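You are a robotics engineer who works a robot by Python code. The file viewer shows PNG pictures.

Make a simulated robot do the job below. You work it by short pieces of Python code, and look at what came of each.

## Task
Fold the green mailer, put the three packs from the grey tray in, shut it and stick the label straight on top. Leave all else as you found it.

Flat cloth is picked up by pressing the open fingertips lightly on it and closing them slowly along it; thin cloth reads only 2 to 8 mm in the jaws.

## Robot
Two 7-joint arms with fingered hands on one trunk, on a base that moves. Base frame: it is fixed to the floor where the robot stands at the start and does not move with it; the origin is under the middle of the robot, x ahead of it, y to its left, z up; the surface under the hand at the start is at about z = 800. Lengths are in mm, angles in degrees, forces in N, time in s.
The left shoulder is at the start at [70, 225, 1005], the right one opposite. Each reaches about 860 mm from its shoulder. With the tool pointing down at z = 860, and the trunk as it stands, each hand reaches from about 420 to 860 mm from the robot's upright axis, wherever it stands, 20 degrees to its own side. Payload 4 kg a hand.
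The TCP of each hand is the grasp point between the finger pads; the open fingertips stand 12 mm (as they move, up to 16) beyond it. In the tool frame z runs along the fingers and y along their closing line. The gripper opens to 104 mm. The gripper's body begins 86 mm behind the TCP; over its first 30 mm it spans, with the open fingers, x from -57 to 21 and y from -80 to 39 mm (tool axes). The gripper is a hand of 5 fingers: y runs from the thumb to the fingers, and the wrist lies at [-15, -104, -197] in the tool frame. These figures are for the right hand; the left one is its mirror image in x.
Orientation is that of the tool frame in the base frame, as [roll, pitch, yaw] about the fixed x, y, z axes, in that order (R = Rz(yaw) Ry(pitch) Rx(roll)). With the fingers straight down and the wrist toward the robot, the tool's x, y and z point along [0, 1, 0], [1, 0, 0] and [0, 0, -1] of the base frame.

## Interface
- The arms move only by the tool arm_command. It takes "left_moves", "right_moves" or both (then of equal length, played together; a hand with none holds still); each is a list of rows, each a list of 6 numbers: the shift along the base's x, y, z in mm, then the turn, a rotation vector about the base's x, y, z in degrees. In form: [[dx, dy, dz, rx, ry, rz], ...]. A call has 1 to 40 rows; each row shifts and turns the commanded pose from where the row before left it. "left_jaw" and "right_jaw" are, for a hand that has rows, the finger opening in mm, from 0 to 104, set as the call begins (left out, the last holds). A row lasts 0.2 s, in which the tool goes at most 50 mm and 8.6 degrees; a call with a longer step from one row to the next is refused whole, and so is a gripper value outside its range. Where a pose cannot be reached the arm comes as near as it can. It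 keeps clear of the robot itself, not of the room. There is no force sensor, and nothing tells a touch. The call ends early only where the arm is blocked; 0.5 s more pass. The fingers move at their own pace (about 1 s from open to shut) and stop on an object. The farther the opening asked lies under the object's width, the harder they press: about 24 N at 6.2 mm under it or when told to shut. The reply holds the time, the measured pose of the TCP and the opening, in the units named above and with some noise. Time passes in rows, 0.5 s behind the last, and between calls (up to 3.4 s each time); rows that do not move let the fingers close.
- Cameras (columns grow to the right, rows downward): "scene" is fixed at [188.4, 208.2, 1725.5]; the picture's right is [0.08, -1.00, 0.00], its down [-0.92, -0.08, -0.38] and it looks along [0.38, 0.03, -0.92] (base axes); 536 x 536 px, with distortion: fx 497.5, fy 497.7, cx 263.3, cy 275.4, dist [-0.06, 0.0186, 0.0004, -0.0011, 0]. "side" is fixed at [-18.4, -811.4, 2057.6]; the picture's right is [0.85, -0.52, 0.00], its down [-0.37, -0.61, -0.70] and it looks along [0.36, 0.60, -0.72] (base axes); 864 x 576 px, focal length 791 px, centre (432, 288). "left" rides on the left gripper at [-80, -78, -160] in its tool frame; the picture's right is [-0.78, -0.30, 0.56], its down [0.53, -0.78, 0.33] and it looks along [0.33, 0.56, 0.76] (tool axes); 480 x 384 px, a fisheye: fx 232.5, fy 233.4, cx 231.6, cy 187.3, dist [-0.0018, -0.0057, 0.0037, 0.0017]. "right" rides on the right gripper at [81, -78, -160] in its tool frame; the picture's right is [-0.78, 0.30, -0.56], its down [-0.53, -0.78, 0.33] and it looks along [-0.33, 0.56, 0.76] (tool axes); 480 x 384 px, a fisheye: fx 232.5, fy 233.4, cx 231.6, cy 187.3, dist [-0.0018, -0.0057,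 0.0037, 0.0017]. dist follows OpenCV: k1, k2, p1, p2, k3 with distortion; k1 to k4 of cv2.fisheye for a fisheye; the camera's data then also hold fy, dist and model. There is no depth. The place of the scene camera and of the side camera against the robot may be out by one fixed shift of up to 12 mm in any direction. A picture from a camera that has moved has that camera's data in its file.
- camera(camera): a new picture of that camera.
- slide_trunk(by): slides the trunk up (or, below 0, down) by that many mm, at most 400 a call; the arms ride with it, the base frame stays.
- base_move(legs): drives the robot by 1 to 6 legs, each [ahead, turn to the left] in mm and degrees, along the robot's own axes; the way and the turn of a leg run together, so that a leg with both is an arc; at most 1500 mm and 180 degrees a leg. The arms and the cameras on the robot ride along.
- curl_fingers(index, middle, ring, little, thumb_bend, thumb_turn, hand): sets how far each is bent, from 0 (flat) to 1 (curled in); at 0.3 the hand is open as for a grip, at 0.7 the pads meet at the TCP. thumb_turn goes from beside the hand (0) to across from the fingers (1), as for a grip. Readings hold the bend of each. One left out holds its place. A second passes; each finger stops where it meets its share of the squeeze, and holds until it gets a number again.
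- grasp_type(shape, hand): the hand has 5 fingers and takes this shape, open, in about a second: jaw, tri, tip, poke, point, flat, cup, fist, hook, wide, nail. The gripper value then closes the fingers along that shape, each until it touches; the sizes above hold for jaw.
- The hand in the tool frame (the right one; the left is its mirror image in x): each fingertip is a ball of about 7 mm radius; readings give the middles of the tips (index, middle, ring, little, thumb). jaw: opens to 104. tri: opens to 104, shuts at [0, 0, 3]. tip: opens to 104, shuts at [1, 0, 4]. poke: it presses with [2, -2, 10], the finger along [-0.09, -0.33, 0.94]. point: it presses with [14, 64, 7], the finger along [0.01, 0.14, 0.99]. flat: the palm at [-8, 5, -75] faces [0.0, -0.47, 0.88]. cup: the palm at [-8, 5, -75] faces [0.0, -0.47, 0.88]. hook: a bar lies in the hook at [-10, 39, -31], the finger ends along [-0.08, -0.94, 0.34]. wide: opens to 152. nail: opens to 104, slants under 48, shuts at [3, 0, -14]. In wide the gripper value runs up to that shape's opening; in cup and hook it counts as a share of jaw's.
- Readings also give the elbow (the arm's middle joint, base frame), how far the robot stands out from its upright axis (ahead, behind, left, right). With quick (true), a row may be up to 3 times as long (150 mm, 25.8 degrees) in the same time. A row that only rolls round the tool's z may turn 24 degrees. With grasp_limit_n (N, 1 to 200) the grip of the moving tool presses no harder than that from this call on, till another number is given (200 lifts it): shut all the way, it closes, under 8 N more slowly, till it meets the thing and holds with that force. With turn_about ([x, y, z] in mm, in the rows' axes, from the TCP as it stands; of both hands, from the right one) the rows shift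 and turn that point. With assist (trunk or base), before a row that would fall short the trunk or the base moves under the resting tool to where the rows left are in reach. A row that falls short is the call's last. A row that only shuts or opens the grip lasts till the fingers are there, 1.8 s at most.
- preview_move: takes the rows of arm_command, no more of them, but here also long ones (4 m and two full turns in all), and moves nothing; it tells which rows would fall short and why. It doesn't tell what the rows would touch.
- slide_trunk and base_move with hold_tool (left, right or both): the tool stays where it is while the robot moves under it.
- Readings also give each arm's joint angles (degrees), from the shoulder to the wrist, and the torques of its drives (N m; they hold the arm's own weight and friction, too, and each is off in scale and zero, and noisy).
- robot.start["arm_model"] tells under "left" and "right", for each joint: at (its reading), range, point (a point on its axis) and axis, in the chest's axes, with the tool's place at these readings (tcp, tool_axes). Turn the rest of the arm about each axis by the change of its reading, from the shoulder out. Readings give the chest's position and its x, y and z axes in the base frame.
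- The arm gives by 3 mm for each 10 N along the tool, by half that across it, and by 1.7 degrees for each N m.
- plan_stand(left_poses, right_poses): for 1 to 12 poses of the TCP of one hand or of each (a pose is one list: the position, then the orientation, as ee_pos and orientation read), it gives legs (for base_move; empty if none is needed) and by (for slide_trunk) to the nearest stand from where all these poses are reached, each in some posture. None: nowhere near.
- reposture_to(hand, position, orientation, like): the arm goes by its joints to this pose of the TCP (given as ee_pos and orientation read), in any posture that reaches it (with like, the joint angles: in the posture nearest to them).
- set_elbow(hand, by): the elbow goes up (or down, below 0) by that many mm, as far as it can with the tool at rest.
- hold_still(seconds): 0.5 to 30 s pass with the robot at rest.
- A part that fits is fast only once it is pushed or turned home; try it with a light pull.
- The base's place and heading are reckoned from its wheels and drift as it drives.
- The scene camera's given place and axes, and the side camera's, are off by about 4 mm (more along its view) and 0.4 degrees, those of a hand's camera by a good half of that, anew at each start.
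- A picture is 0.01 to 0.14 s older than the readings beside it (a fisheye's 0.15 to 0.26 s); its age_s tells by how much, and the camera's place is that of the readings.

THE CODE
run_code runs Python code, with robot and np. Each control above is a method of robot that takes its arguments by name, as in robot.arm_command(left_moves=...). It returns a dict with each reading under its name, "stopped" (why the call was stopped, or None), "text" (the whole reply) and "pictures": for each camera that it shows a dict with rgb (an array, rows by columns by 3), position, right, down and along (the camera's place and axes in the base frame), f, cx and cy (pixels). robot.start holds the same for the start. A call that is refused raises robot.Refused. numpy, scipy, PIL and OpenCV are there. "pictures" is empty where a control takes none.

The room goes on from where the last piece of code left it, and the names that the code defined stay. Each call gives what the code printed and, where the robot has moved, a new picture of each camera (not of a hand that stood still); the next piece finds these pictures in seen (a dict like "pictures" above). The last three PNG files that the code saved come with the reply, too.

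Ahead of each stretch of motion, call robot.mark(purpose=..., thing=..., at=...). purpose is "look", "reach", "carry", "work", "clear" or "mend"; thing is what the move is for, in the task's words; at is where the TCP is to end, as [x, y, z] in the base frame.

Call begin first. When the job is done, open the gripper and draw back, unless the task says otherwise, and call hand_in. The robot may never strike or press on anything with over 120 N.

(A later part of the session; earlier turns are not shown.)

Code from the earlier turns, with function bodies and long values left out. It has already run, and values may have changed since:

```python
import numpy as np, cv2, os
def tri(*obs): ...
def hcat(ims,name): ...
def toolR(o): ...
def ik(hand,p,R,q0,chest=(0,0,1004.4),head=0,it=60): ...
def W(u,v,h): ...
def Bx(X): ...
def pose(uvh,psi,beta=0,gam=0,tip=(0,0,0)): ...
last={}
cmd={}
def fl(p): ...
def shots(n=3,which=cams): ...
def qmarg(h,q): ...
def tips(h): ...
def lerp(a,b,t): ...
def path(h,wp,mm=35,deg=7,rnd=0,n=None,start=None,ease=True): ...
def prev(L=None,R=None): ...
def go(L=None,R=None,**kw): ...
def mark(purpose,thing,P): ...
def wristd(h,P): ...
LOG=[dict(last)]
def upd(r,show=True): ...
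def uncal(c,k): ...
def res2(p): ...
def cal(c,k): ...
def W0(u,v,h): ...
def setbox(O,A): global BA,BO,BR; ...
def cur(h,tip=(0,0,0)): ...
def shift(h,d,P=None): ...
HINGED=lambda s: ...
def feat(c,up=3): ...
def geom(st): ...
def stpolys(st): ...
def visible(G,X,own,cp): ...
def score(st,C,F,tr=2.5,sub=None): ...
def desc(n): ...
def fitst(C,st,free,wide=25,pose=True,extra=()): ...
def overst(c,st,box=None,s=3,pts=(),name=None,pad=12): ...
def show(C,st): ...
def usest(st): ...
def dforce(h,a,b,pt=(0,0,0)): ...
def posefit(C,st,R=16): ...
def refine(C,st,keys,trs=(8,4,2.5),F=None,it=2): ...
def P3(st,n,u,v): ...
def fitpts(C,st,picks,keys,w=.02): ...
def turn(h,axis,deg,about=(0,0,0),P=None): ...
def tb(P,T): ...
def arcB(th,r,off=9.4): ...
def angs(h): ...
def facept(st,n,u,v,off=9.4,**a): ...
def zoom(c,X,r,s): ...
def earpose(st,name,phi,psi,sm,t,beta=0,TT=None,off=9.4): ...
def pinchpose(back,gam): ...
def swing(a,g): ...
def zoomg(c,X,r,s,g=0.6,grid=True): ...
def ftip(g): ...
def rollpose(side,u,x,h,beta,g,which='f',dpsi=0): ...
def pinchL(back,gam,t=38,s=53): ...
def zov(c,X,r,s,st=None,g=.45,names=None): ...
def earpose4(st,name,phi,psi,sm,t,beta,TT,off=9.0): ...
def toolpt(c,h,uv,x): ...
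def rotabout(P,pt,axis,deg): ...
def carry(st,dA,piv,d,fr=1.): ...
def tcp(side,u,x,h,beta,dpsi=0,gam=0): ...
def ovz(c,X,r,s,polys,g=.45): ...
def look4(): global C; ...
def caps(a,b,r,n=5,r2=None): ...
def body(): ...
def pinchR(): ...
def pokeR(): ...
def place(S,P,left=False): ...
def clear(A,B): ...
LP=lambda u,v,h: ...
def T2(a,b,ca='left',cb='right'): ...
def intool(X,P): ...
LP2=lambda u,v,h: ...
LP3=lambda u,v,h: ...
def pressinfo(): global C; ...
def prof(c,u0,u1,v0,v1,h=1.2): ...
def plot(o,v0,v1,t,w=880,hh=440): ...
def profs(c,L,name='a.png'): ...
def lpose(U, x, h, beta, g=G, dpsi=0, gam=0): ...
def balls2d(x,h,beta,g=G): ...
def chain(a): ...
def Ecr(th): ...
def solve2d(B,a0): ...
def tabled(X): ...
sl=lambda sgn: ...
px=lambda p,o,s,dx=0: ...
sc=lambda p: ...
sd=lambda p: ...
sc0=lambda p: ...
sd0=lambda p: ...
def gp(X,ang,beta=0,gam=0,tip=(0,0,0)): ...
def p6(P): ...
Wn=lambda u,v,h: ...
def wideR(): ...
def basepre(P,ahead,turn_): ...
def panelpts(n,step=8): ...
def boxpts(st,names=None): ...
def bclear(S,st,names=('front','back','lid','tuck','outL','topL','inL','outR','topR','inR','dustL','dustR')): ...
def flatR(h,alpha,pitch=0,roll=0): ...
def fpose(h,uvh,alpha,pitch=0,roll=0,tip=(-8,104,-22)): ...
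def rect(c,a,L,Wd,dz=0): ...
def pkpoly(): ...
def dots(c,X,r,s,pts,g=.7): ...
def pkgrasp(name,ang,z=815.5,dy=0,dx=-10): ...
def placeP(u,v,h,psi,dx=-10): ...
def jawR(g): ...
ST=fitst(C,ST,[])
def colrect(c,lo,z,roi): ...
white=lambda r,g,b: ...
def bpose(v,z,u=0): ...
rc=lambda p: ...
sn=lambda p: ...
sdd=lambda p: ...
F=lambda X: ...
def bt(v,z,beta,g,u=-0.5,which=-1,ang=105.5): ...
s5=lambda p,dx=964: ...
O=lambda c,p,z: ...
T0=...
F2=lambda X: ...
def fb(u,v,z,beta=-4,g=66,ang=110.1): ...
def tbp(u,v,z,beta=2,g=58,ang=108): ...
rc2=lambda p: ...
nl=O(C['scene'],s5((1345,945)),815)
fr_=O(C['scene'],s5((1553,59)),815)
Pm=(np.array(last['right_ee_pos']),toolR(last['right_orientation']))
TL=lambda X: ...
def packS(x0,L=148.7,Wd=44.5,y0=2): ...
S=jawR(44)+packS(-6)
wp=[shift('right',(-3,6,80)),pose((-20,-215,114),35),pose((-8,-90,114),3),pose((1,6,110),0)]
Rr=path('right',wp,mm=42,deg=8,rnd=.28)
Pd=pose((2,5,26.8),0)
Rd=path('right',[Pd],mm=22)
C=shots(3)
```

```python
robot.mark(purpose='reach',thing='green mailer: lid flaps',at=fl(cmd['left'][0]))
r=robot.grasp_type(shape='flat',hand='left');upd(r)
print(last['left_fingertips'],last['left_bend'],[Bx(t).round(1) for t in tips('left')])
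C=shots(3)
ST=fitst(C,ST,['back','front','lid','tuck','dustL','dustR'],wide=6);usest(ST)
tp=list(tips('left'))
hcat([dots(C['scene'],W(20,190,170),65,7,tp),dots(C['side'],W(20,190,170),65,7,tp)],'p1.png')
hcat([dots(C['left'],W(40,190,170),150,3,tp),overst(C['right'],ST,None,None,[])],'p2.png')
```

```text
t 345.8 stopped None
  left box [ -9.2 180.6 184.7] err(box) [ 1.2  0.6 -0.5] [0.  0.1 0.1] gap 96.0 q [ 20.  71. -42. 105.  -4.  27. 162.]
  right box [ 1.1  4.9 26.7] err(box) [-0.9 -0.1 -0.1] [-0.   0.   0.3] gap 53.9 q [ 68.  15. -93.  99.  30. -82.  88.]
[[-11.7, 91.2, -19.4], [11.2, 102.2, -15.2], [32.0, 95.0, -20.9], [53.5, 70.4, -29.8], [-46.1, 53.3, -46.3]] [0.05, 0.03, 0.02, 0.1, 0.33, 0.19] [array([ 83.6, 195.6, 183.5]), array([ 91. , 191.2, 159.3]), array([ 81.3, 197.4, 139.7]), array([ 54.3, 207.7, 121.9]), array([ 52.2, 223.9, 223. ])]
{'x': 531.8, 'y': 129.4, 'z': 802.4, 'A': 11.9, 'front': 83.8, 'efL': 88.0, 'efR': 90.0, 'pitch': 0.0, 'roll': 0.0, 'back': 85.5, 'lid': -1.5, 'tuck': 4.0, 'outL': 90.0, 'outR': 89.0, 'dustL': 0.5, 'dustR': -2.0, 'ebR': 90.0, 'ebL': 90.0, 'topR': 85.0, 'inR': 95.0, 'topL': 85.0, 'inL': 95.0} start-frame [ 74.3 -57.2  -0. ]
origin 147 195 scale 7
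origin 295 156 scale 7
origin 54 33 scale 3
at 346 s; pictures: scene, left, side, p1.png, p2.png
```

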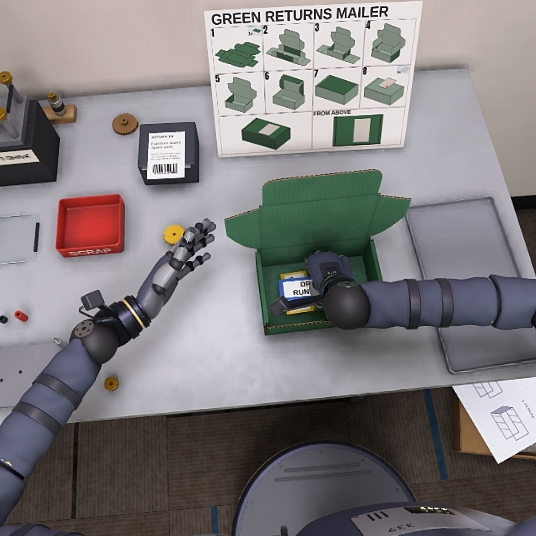

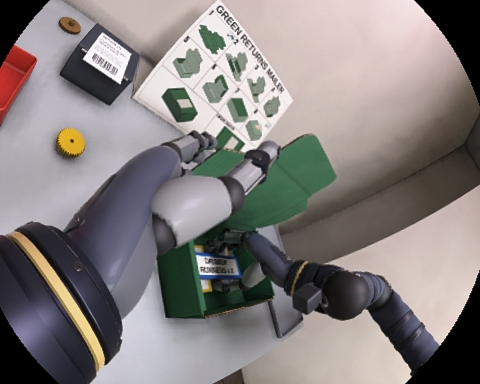

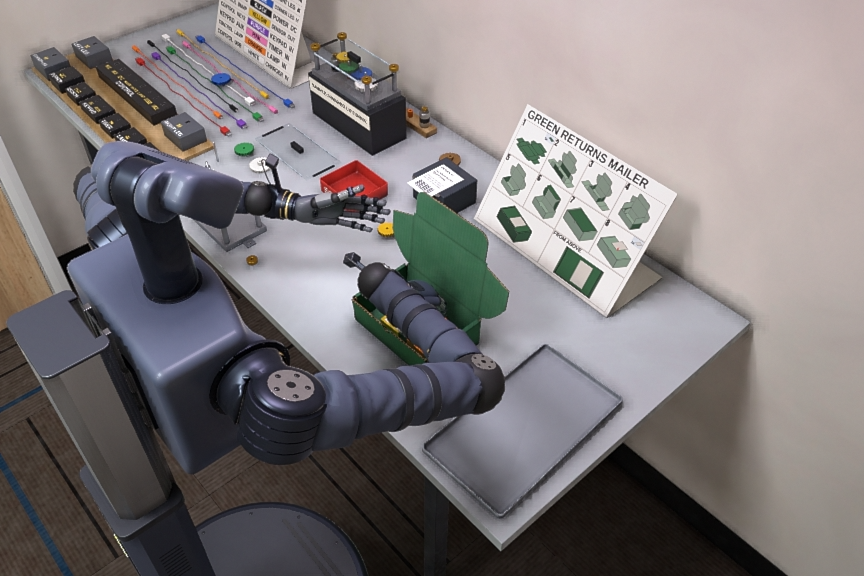

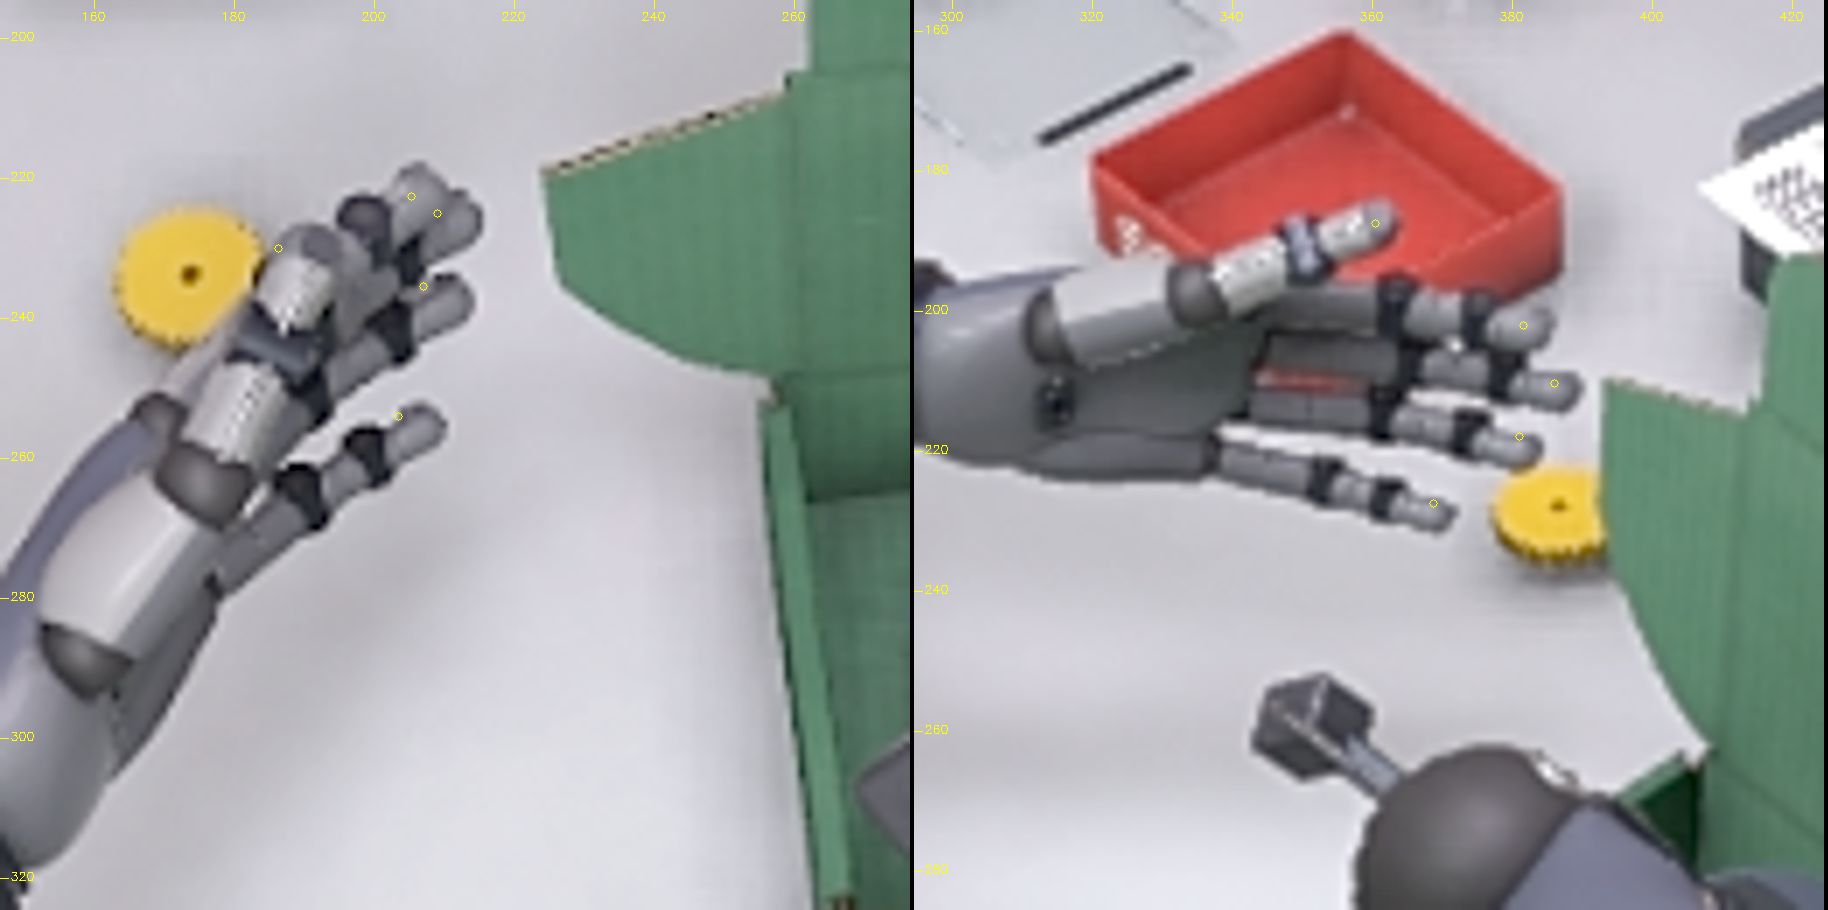

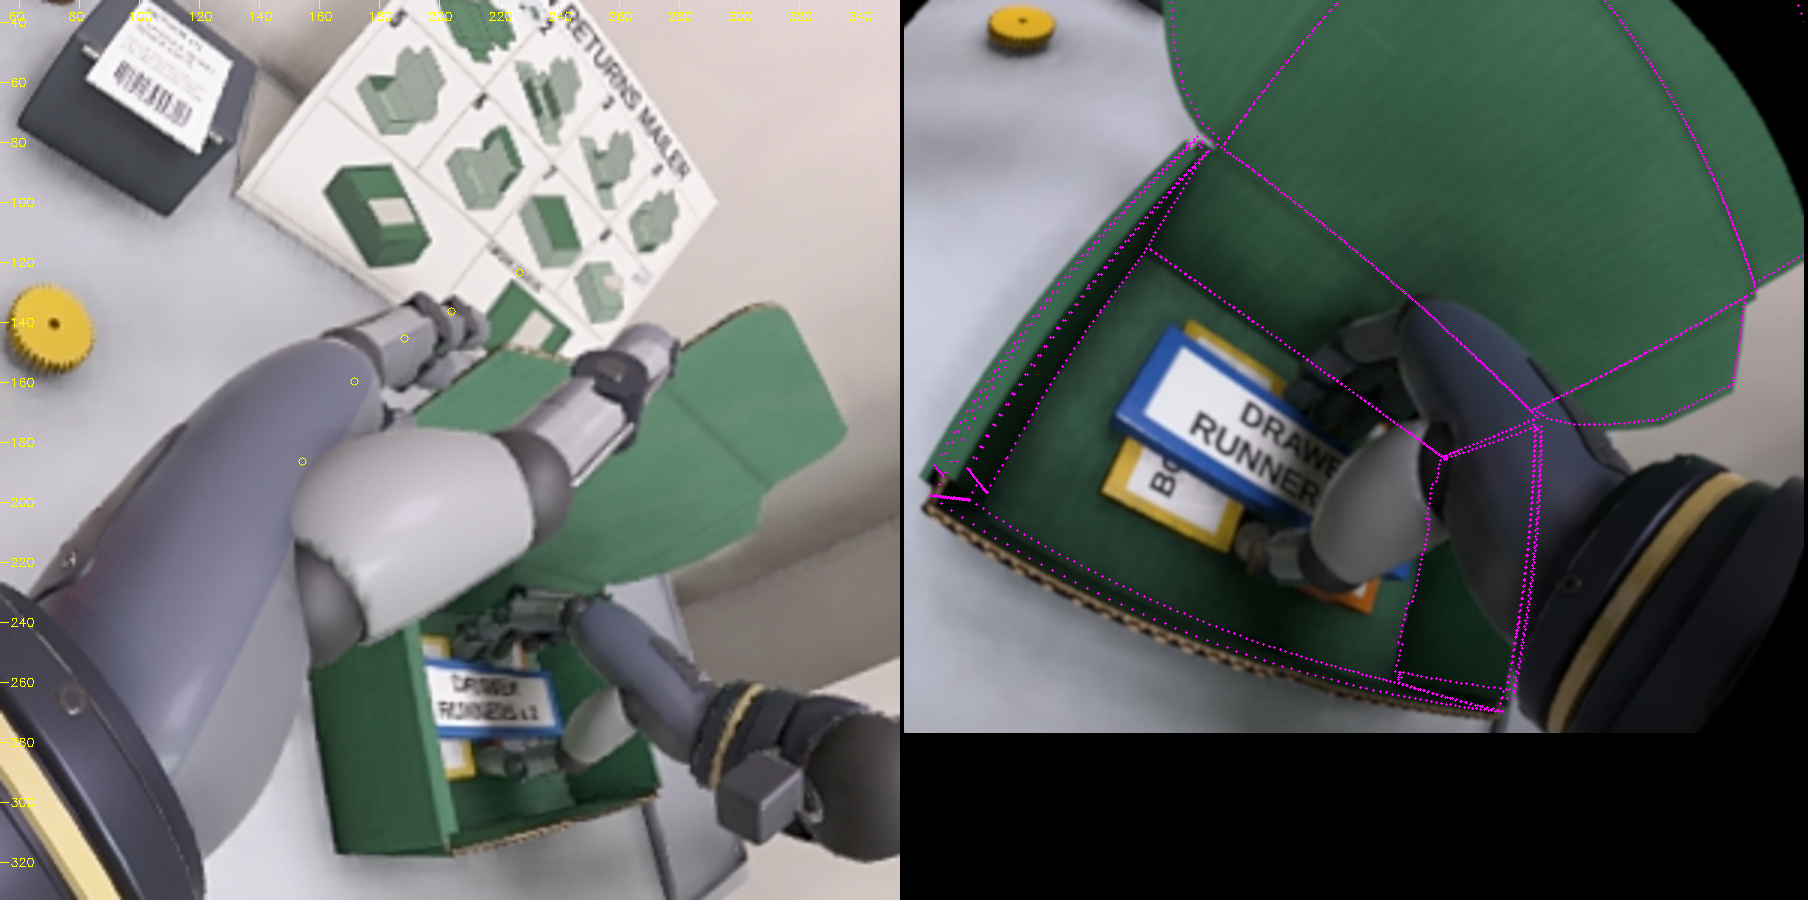

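```python
ST['front']=86.8
MT={'right':np.array([-11,100.,-12]),'left':np.array([11,100.,-12])}
def hp(h,uvh,sig,pitch=0,roll=0):
    R=flatR(h,sig-16.5,pitch,roll);U,_,Vt=np.linalg.svd(R);R=U@Vt
    return (W(*uvh)-R@MT[h],R)
def flatS():
    S=[]
    for x in (10,-10,-28,-46): S+=caps((x,32,-73),(x*.7-5,-45,-135),13,7,18)
    S+=caps((-15,-55,-145),(-15,-104,-197),35,3,45)+[(np.array((81,-78,-165)),28)]+caps((81,-85,-175),(10,-90,-190),12,4)
    for b,t in [((8,36,-73),(12,90,-17)),((-10,38,-73),(-11,100,-12)),((-28,36,-73),(-32,93,-18)),((-45,30,-76),(-54,69,-27))]: S+=caps(b,t,9,9,7)
    S+=caps((15,-30,-105),(35,10,-70),17,4,12)+caps((35,10,-70),(44,50,-40),10,5,8)
    return S
def lidpt(s,a,b,phi,hu,side):   # s along lid, a normal (inside), b outward from flap crease
    p=np.radians(phi);return (hu-s*np.cos(p)-a*np.sin(p),side*(101.4+b),71+s*np.sin(p)-a*np.cos(p))
def flapP(h,dl,phi,hu,sig=28,s=102,ell=29,out=0,pitch=0):
    d=np.radians(dl);g=np.radians(sig)
    if dl<90-sig: a,b=61*np.array([np.sin(d),np.cos(d)])+8.6*np.array([-np.sin(g),np.cos(g)])+ell*np.array([-np.cos(g),-np.sin(g)])
    else: a,b=(61-ell)*np.array([np.sin(d),np.cos(d)])+8.4*np.array([-np.cos(d),np.sin(d)])
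    return hp(h,lidpt(s,a,b+out,phi,hu,1 if h=='left' else -1),sig,pitch)
ch=last['chest position'];hd=last['robot x, y, heading'][2]
for h in('left','right'):
    q=last[h+'_joint angles']
    for a in [(0,96,76.6,28,102,29,45),(0,96,76.6),(45,93,76),(95,89,75),(95,65,72),(95,40,71)]:
        P=flapP(h,*a);q,e,an,pts=ik(h,P[0],P[1],q,ch,hd,100);print(h,a[:2],round(e),qmarg(h,q),q.round(),wristd(h,[P]),pts[3].round())
PRs=flapP('right',0,96,76.6,out=48)
wp=[pose((-3,2,112),0),(lerp(pose((-30,-90,150),0),PRs,.45)[0],lerp(pose((0,0,0),0),PRs,.4)[1]),PRs]
Rr=path('right',wp,mm=40,deg=8,rnd=.28);print(len(Rr),[bclear(place(jawR(54),P),ST) for P in Rr]);print(bclear(place(flatS(),PRs),ST),bclear(place(jawR(104),PRs),ST))
r=prev(None,Rr)
```

```text
left (0, 96) 0 (32, 4) [  5.  58. -27. 112.  35.   4. 108.] [389.] [  47.  523. 1003.]
left (0, 96) 0 (29, 4) [  5.  48. -25. 115.  40.  -4.  95.] [379.] [ 59. 490. 960.]
left (45, 93) 0 (20, 4) [ -6.  42. -17. 124.  40. -10.  88.] [336.] [ 16. 460. 936.]
left (95, 89) 0 (15, 4) [-11.  33. -16. 129.  36. -15.  84.] [314.] [ -2. 417. 908.]
left (95, 65) 0 (13, 4) [-20.  34. -16. 131.  35.  -9.  80.] [302.] [-47. 413. 920.]
left (95, 40) 0 (16, 4) [-26.  36. -19. 128.  35.   1.  76.] [318.] [-70. 417. 933.]
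right (0, 96) 0 (33, 4) [ 15.  52. -36. 111.  33.   1. 108.] [397.] [ 251. -433.  985.]
right (0, 96) 0 (32, 4) [ 13.  42. -33. 112.  37.  -7.  95.] [390.] [ 247. -393.  944.]
right (45, 93) 0 (22, 4) [  2.  37. -25. 122.  36. -13.  89.] [347.] [ 196. -381.  917.]
right (95, 89) 0 (18, 4) [ -4.  29. -24. 126.  32. -18.  84.] [326.] [ 163. -348.  893.]
right (95, 65) 0 (15, 4) [-13.  30. -23. 129.  31. -13.  81.] [313.] [ 118. -361.  899.]
right (95, 40) 0 (18, 4) [-19.  32. -26. 126.  31.  -4.  77.] [327.] [  94. -375.  911.]
14 [(11, 'lid'), (18, 'lid'), (23, 'lid'), (27, 'lid'), (29, 'lid'), (29, 'dustR'), (29, 'dustR'), (28, 'dustR'), (27, 'dustR'), (26, 'dustR'), (25, 'dustR'), (23, 'dustR'), (22, 'dustR'), (22, 'dustR')]
(40, 'dustR') (9, 'dustR')
PREVIEW: every row is in reach
right fingertips at the last pose, as now bent (base frame): [[624.0, -24.0, 989.0], [624.0, -24.0, 972.0], [625.0, -27.0, 956.0], [625.0, -41.0, 940.0], [555.0, -20.0, 983.0]]
at 346 s; pictures: scene, side
```

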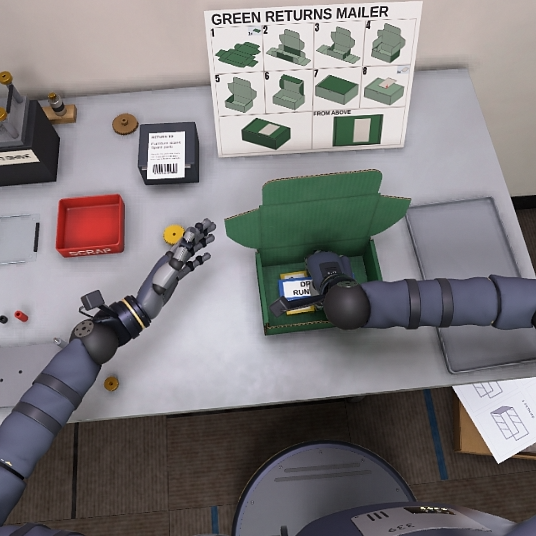

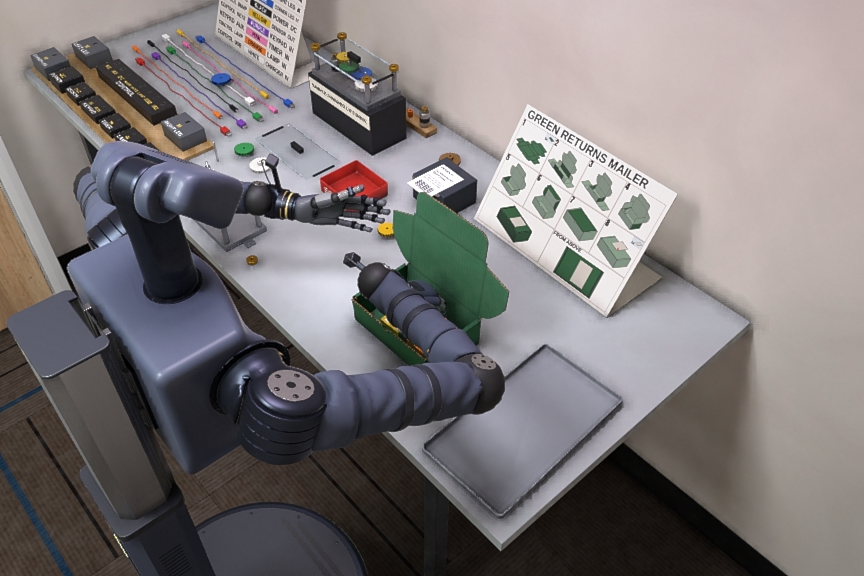

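```python
PRs=flapP('right',0,96,76.6,out=60)
wp=[pose((-3,2,112),0),(lerp(pose((-30,-90,150),0),PRs,.45)[0],lerp(pose((0,0,0),0),PRs,.4)[1]),PRs]
Rr=path('right',wp,mm=40,deg=8,rnd=.28)
mark('reach','green mailer: right lid flap',Rr)
r=go(R=Rr)
r=robot.grasp_type(shape='flat',hand='right');upd(r)
print(last['left_fingertips'],last['right_fingertips'])
C=shots(3)
ST=fitst(C,ST,['back','lid','tuck','dustL','dustR'],wide=6);usest(ST)
show(C,ST)
```

```text
t 349.1 stopped None
  left box [ -8.4 180.6 184.6] err(box) [ 1.2  0.5 -0.6] [0.  0.1 0.1] gap 96.0 q [ 20.  72. -42. 106.  -4.  27. 162.]
  right box [  25.5 -175.3  179.9] err(box) [ 1.2  1.2 -0.5] [-0.1  0.2  0.2] gap 53.9 q [ 17.  55. -38. 110.  22.   3. 120.]
t 350.0 stopped None
  left box [ -8.5 180.6 184.6] err(box) [ 1.1  0.4 -0.6] [0.  0.1 0.1] gap 96.0 q [ 20.  72. -42. 106.  -4.  27. 162.]
  right box [  25.6 -175.5  179.9] err(box) [ 1.4  1.  -0.5] [-0.2  0.2  0.2] gap 96.0 q [ 17.  55. -38. 110.  22.   2. 120.]
[[-11.7, 96.4, -24.8], [11.9, 106.0, -18.9], [32.2, 96.7, -23.7], [55.0, 76.1, -37.6], [-39.7, 57.3, -47.5]] [[10.7, 89.6, -19.0], [-11.4, 103.9, -16.9], [-31.8, 91.6, -18.1], [-54.2, 72.4, -31.9], [45.5, 54.2, -46.0]]
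{'x': 531.8, 'y': 130.2, 'z': 802.4, 'A': 11.5, 'front': 86.8, 'efL': 88.0, 'efR': 90.0, 'pitch': 0.0, 'roll': 0.0, 'back': 85.5, 'lid': -1.5, 'tuck': 4.0, 'outL': 90.0, 'outR': 89.0, 'dustL': 2.0, 'dustR': -2.5, 'ebR': 90.0, 'ebL': 90.0, 'topR': 85.0, 'inR': 95.0, 'topL': 85.0, 'inL': 95.0} start-frame [ 74.5 -56.4  -0. ]
at 350 s; pictures: scene, right, side, a.png, b.png
```

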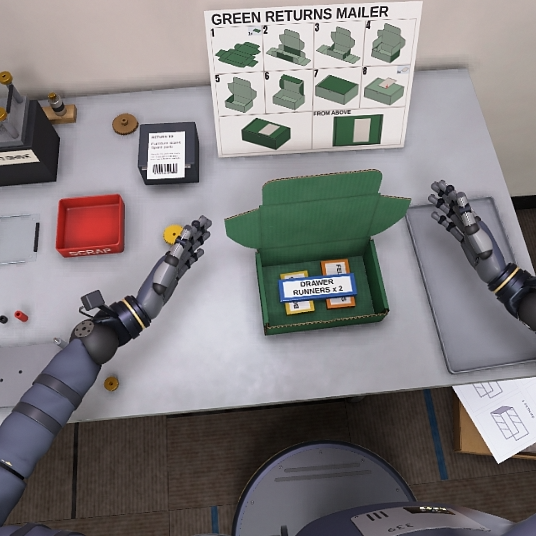

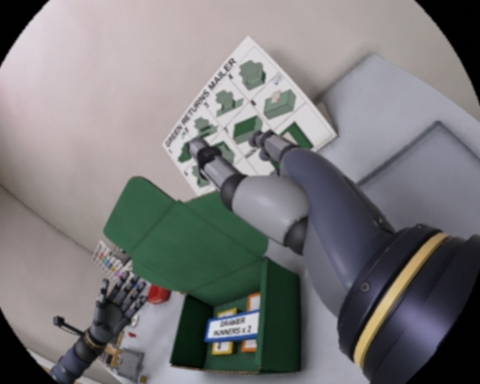

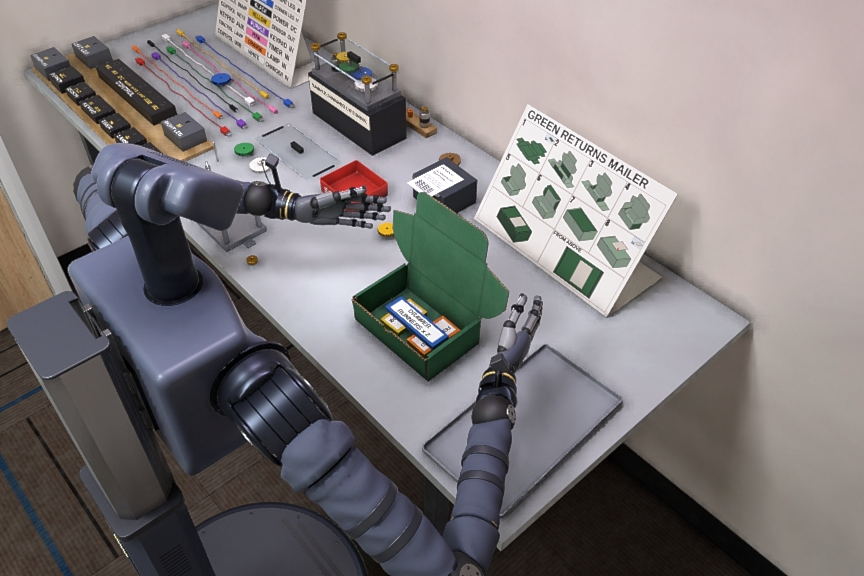

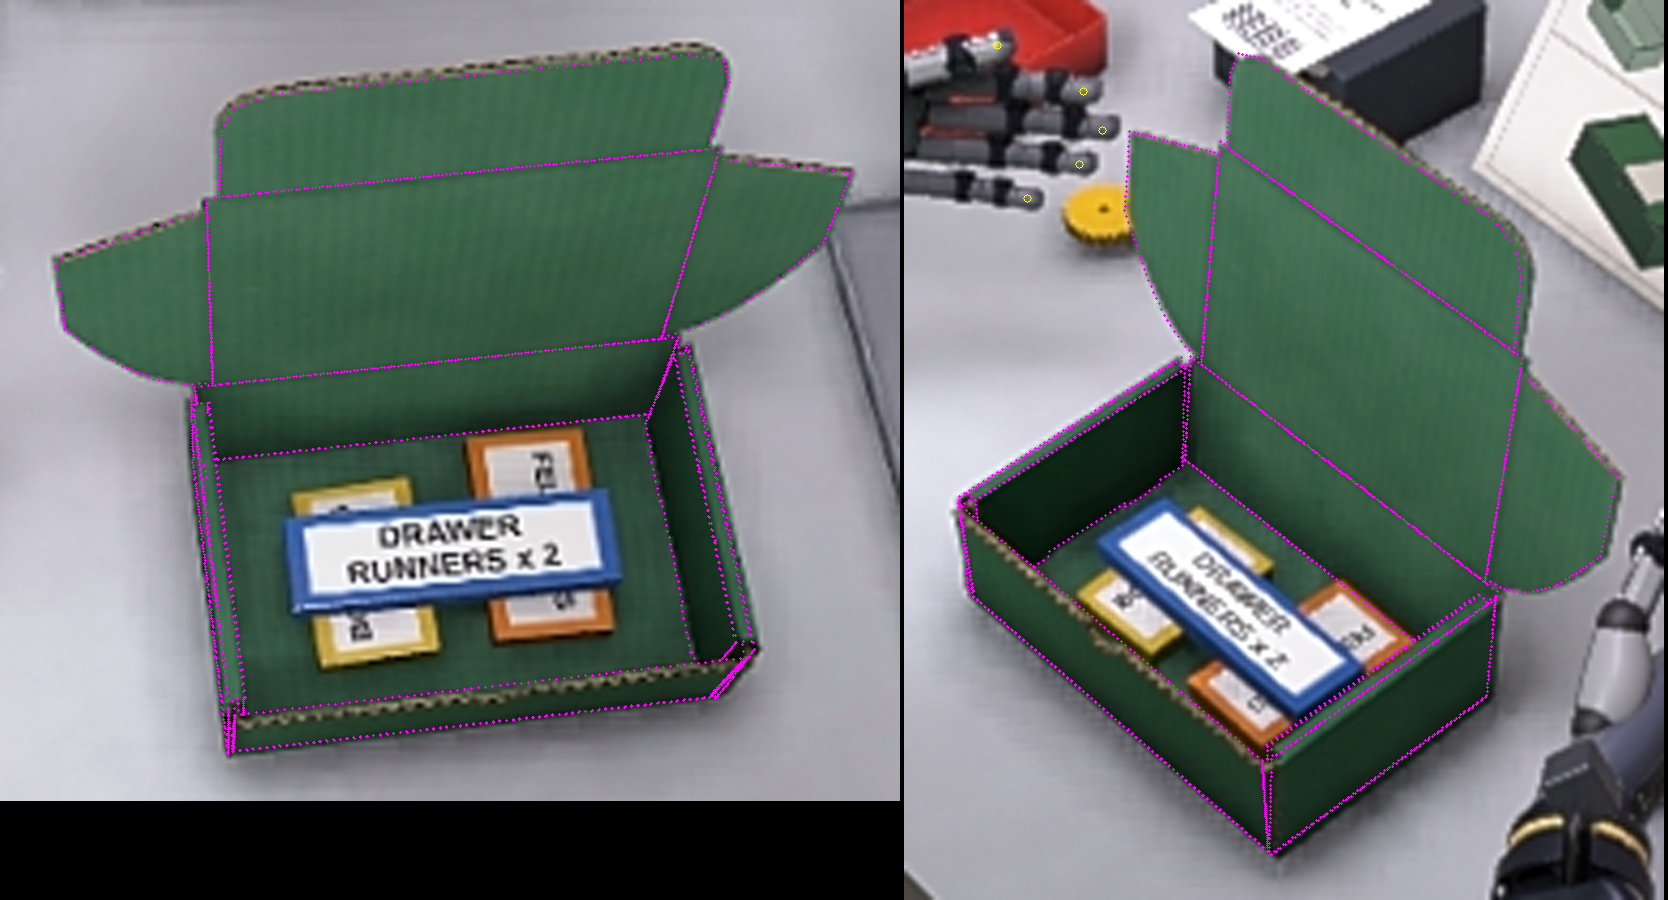

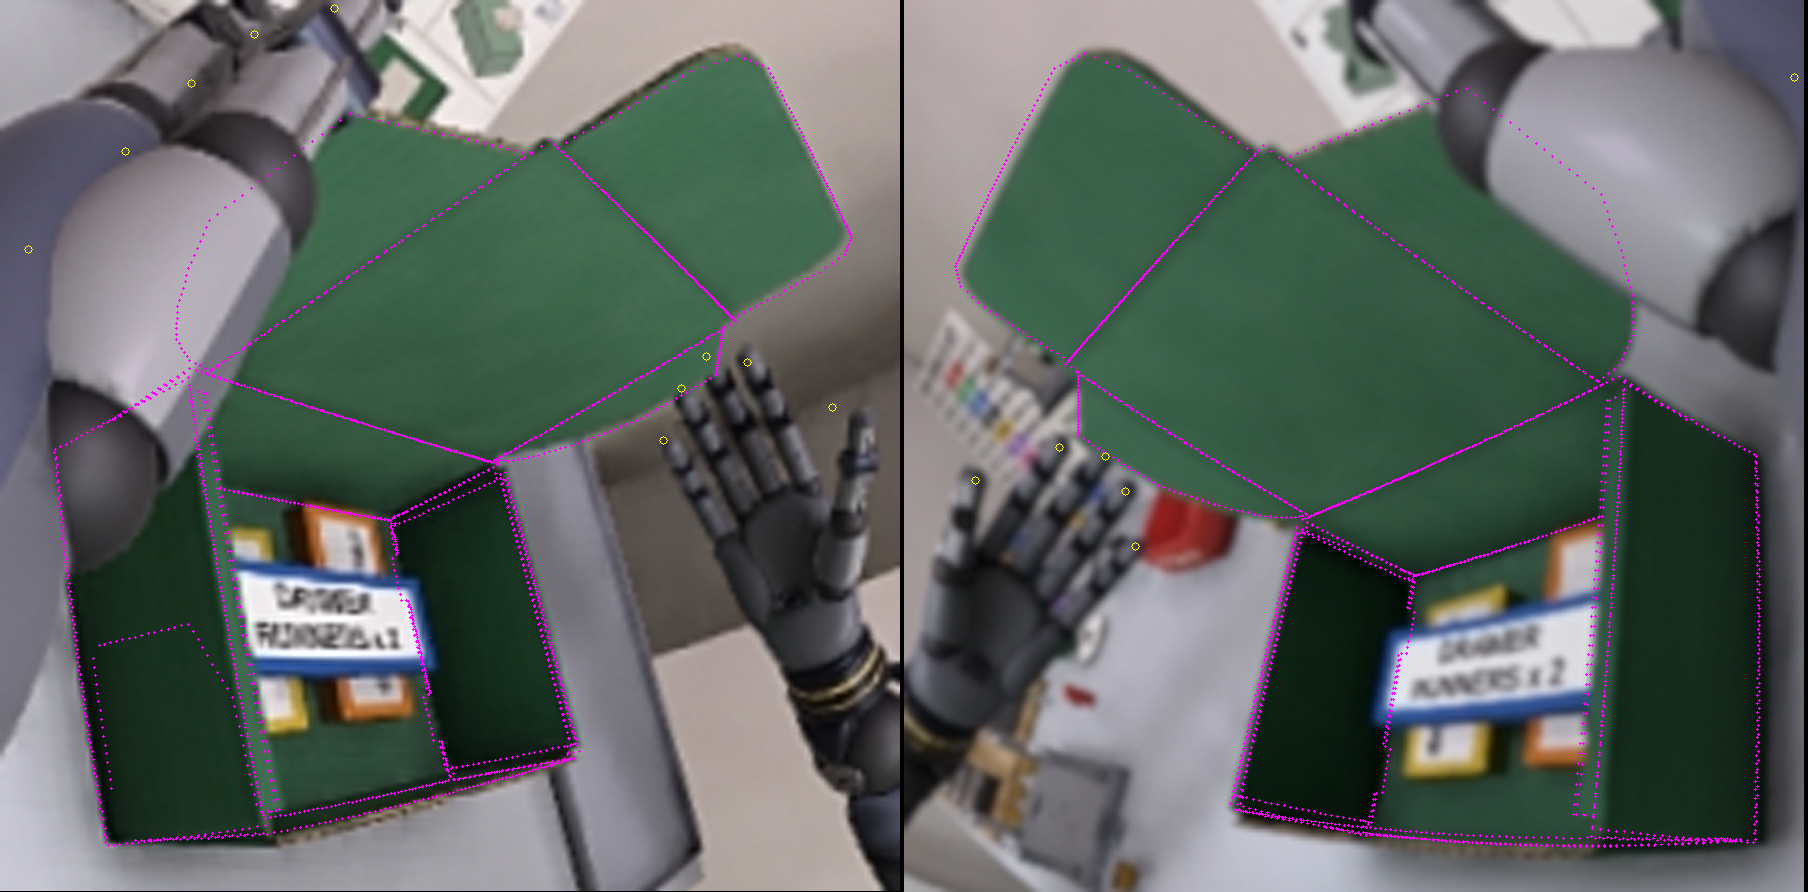

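```python
MT={'right':np.array([-11.5,106.,-19]),'left':np.array([11.5,106.,-19])}
def hp(h,uvh,sig,pitch=0,roll=0):
    R=flatR(h,sig-10.5,pitch,roll);U,_,Vt=np.linalg.svd(R);R=U@Vt
    return (W(*uvh)-R@MT[h],R)
def flatS():
    S=[]
    for x in (10,-10,-28,-46): S+=caps((x,32,-73),(x*.7-5,-45,-135),13,7,18)
    S+=caps((-15,-55,-145),(-15,-104,-197),35,3,45)+[(np.array((81,-78,-165)),28)]+caps((81,-85,-175),(10,-90,-190),12,4)
    for b,t in [((8,36,-73),(11.7,96.4,-24.8)),((-10,38,-73),(-11.5,106,-19)),((-28,36,-73),(-32,96.7,-23.7)),((-45,30,-76),(-55,76,-37.6))]: S+=caps(b,t,8.5,11,7)
    S+=caps((15,-30,-105),(33,12,-72),17,4,12)+caps((33,12,-72),(40,57,-47.5),10,5,8)
    return S
seqA=[(0,96,76.6),(6,96,76.6),(15,95.5,76.6),(26,95,76.5),(38,94,76.2),(47,93,76),(52,92.5,76)]
RW={}
for h in('left','right'):
    pre=flapP(h,0,96,76.6,out=10)
    RW[h]=path(h,[pre],n=5,ease=True)+[flapP(h,*a) for a in seqA]
    print(h,[bclear(place(flatS(),P,h=='left'),ST) for P in RW[h][:6]])
r=prev(RW['left'],RW['right'])
nA=len(LOG)-1
if 'short' not in r['text']:
    mark('work','green mailer: lid flaps',RW['right'])
    r=go(L=RW['left'],R=RW['right'])
    ST.update(dustL=50,dustR=50,lid=2)
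    C=shots(3)
    ST=fitst(C,ST,['back','lid','tuck','dustL','dustR'],wide=20);usest(ST)
    show(C,ST)
    print([Bx(tips(h)[1]).round(1) for h in('left','right')])
```

```text
left [(22, 'dustL'), (19, 'dustL'), (16, 'dustL'), (11, 'dustL'), (9, 'dustL'), (0, 'dustL')]
right [(54, 'dustR'), (40, 'dustR'), (27, 'dustR'), (14, 'dustR'), (7, 'dustR'), (-2, 'dustR')]
PREVIEW: every row is in reach
left fingertips at the last pose, as now bent (base frame): [[555.0, 275.0, 998.0], [567.0, 273.0, 975.0], [556.0, 274.0, 954.0], [532.0, 278.0, 931.0], [511.0, 281.0, 1026.0]]
right fingertips at the last pose, as now bent (base frame): [[605.0, 12.0, 999.0], [618.0, 16.0, 977.0], [606.0, 14.0, 956.0], [587.0, 0.0, 934.0], [569.0, -14.0, 1032.0]]
t 352.9 stopped None
  left box [-35.9  97.6 183.5] err(box) [ 2.9  2.6 -1.7] [0.3 0.5 0.7] gap 96.0 q [ -1.  54. -26. 123.  -2.  -2. 138.]
  right box [-37.1 -93.3 186.5] err(box) [1.7 1.7 1.3] [ 0.   0.3 -0.4] gap 0.2 q [  9.  48. -36. 122.  18.  -7. 115.]
{'x': 526.4, 'y': 126.2, 'z': 802.4, 'A': 13.1, 'front': 86.8, 'efL': 88.0, 'efR': 90.0, 'pitch': 0.0, 'roll': 0.0, 'back': 83.0, 'lid': 1.5, 'tuck': 4.5, 'outL': 90.0, 'outR': 89.0, 'dustL': 48.0, 'dustR': 59.0, 'ebR': 90.0, 'ebL': 90.0, 'topR': 85.0, 'inR': 95.0, 'topL': 85.0, 'inL': 95.0} start-frame [ 68.2 -58.9  -0. ]
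[array([ 73. , 138. , 171.3]), array([  65.4, -129.8,  174.7])]
at 353 s; pictures: scene, right, left, side, a.png, b.png
```

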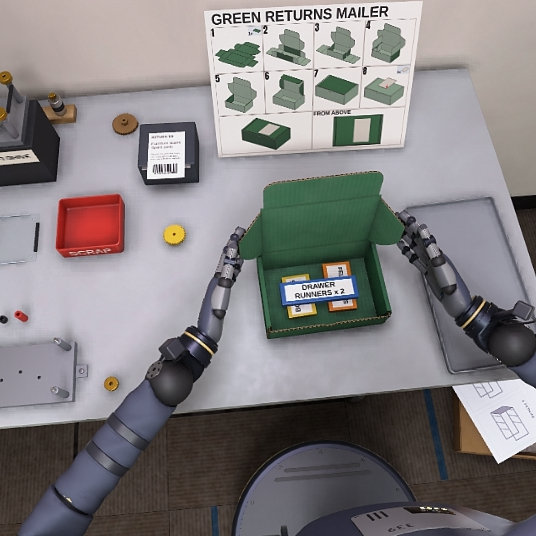

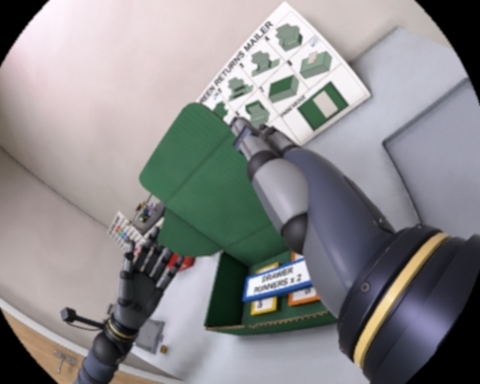

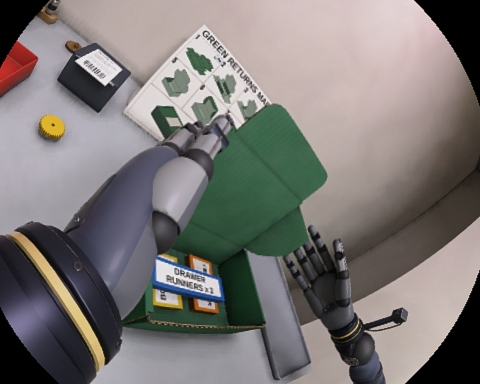

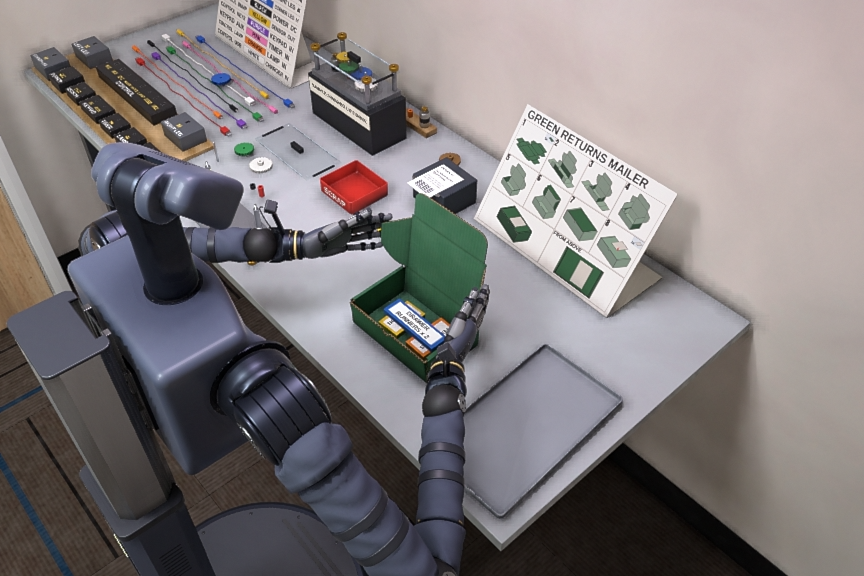

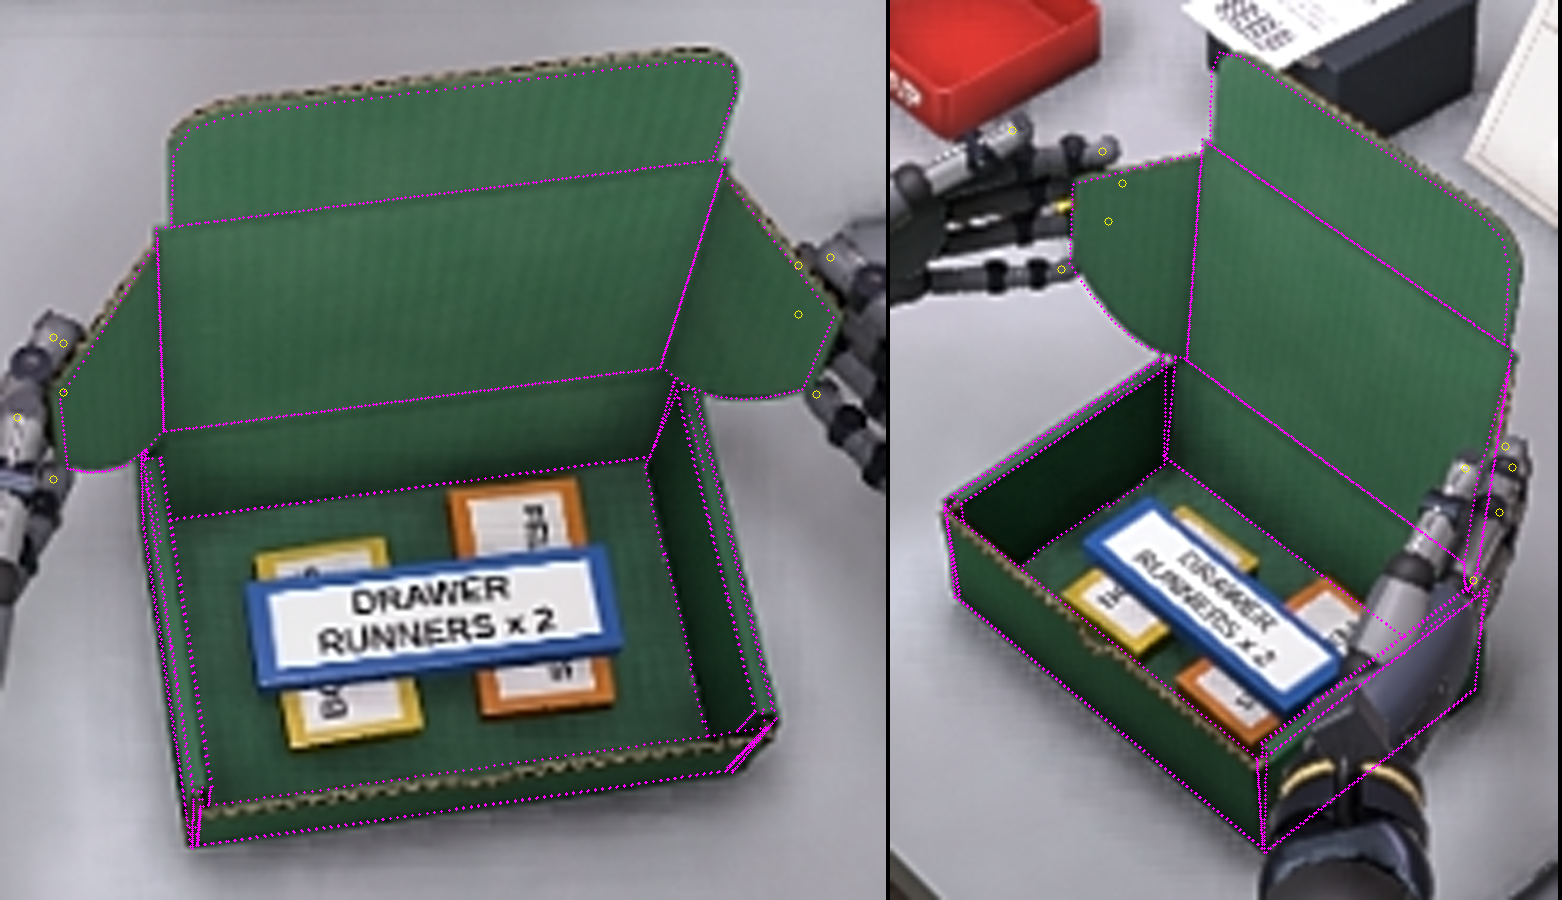

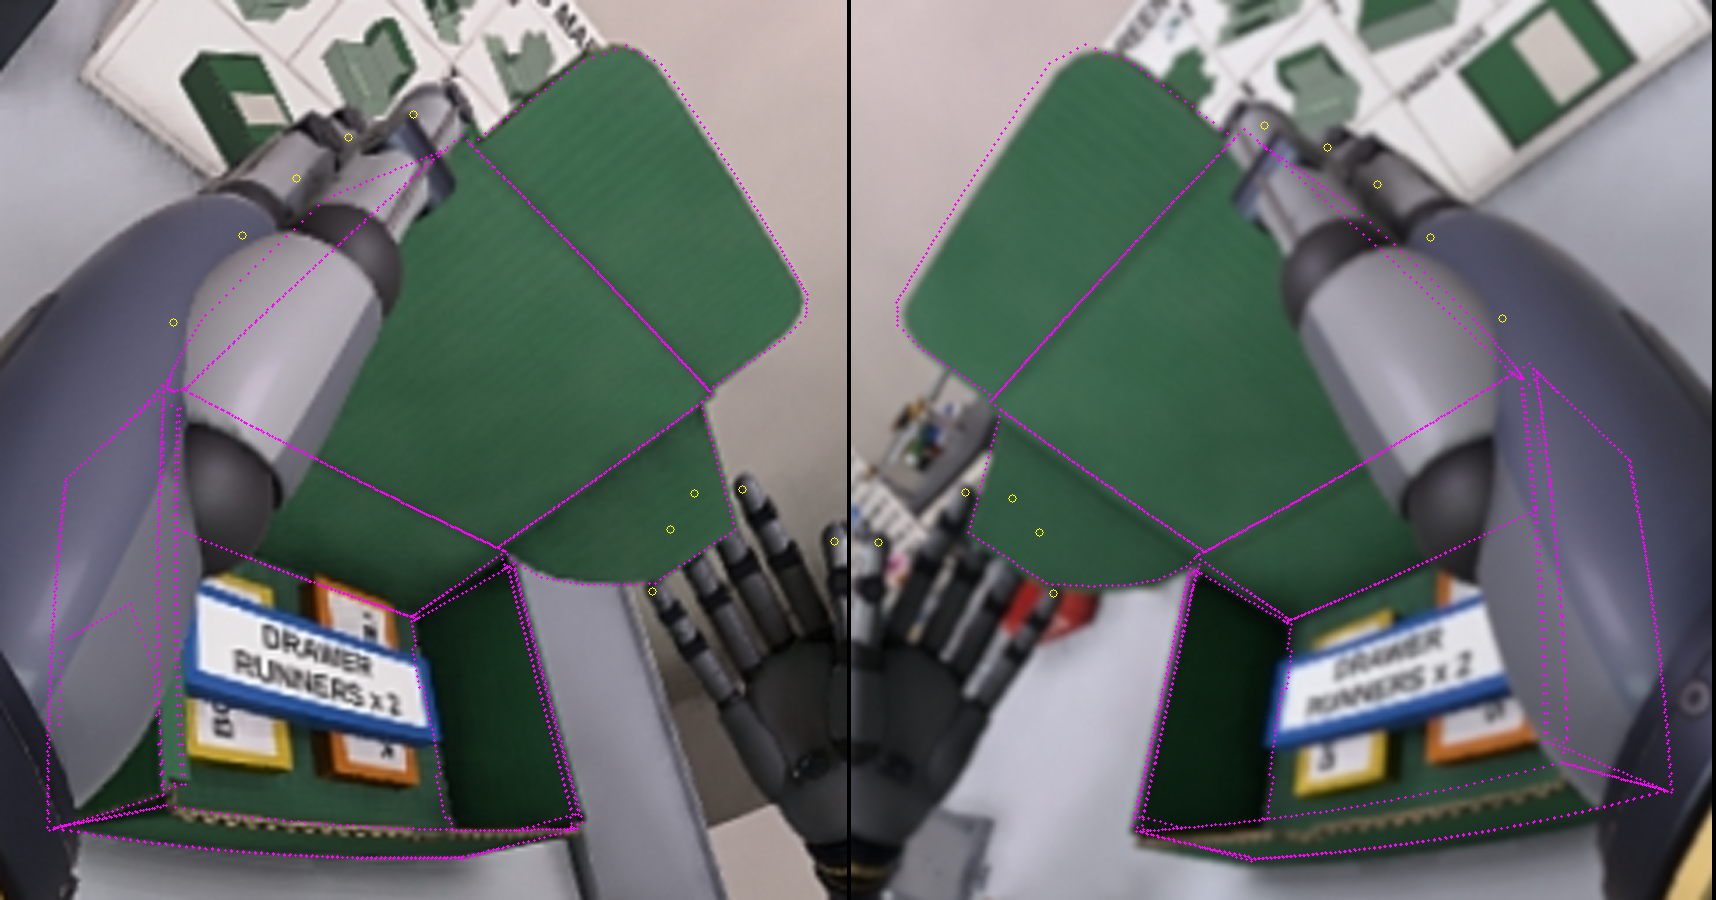

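```python
ERR={h:np.array(last[h+'_ee_pos'])-cmd[h][0] for h in('left','right')}
comp=lambda h,P:(P[0]-ERR[h],P[1])
seqB=[(60,94.5,79.5),(70,94,79),(80,93,78.5),(89,92,78),(95,91,77.5),(97,90,77)]
RW={h:[comp(h,flapP(h,*a)) for a in seqB] for h in('left','right')}
for h in RW: print(h,[Bx(P[0]+P[1]@MT[h]).round() for P in RW[h]])
r=prev(RW['left'],RW['right'])
if 'short' not in r['text']:
    mark('work','green mailer: lid flaps',RW['right'])
    r=go(L=RW['left'],R=RW['right'])
    ST.update(dustL=92,dustR=92,lid=4)
    C=shots(3)
    ST=fitst(C,ST,['back','lid','tuck','dustL','dustR'],wide=15);usest(ST)
    show(C,ST)
    print([Bx(tips(h)[1]).round(1) for h in('left','right')],[dforce(h,LOG[nA],LOG[-1])[0] for h in('left','right')])
```

```text
left [array([ 61., 123., 176.]), array([ 56., 118., 176.]), array([ 51., 113., 176.]), array([ 47., 108., 176.]), array([ 44., 104., 175.]), array([ 41., 103., 175.])]
right [array([  63., -127.,  173.]), array([  57., -122.,  173.]), array([  52., -117.,  173.]), array([  48., -112.,  173.]), array([  45., -109.,  172.]), array([  43., -107.,  172.])]
PREVIEW: every row is in reach
left fingertips at the last pose, as now bent (base frame): [[532.0, 238.0, 999.0], [544.0, 236.0, 976.0], [533.0, 236.0, 954.0], [508.0, 237.0, 933.0], [488.0, 242.0, 1027.0]]
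right fingertips at the last pose, as now bent (base frame): [[583.0, 27.0, 998.0], [590.0, 33.0, 975.0], [583.0, 29.0, 954.0], [562.0, 15.0, 931.0], [545.0, 2.0, 1026.0]]
t 354.7 stopped None
  left box [-57.9  67.  184.7] err(box) [ 1.6  1.6 -1.5] [-0.1  0.4  0.6] gap 96.0 q [ -6.  48. -26. 130.  -5.  -9. 134.]
  right box [-57.1 -68.6 182.1] err(box) [ 1.2  0.9 -1.1] [-0.3  0.1 -0.4] gap 0.2 q [  6.  45. -36. 125.  16.  -9. 113.]
{'x': 516.3, 'y': 123.4, 'z': 802.4, 'A': 13.3, 'front': 86.8, 'efL': 88.0, 'efR': 90.0, 'pitch': 0.0, 'roll': 0.0, 'back': 83.0, 'lid': 4.0, 'tuck': 7.5, 'outL': 90.0, 'outR': 89.0, 'dustL': 93.0, 'dustR': 92.0, 'ebR': 90.0, 'ebL': 90.0, 'topR': 85.0, 'inR': 95.0, 'topL': 85.0, 'inL': 95.0} start-frame [ 57.8 -58.9  -0. ]
[array([ 54. , 108.4, 173.4]), array([  53.9, -109.7,  171.2])] [array([ -6.6, -14.7,  -2.1]), array([-3.2, 10.1, -1.6])]
at 355 s; pictures: scene, right, left, side, a.png, b.png
```

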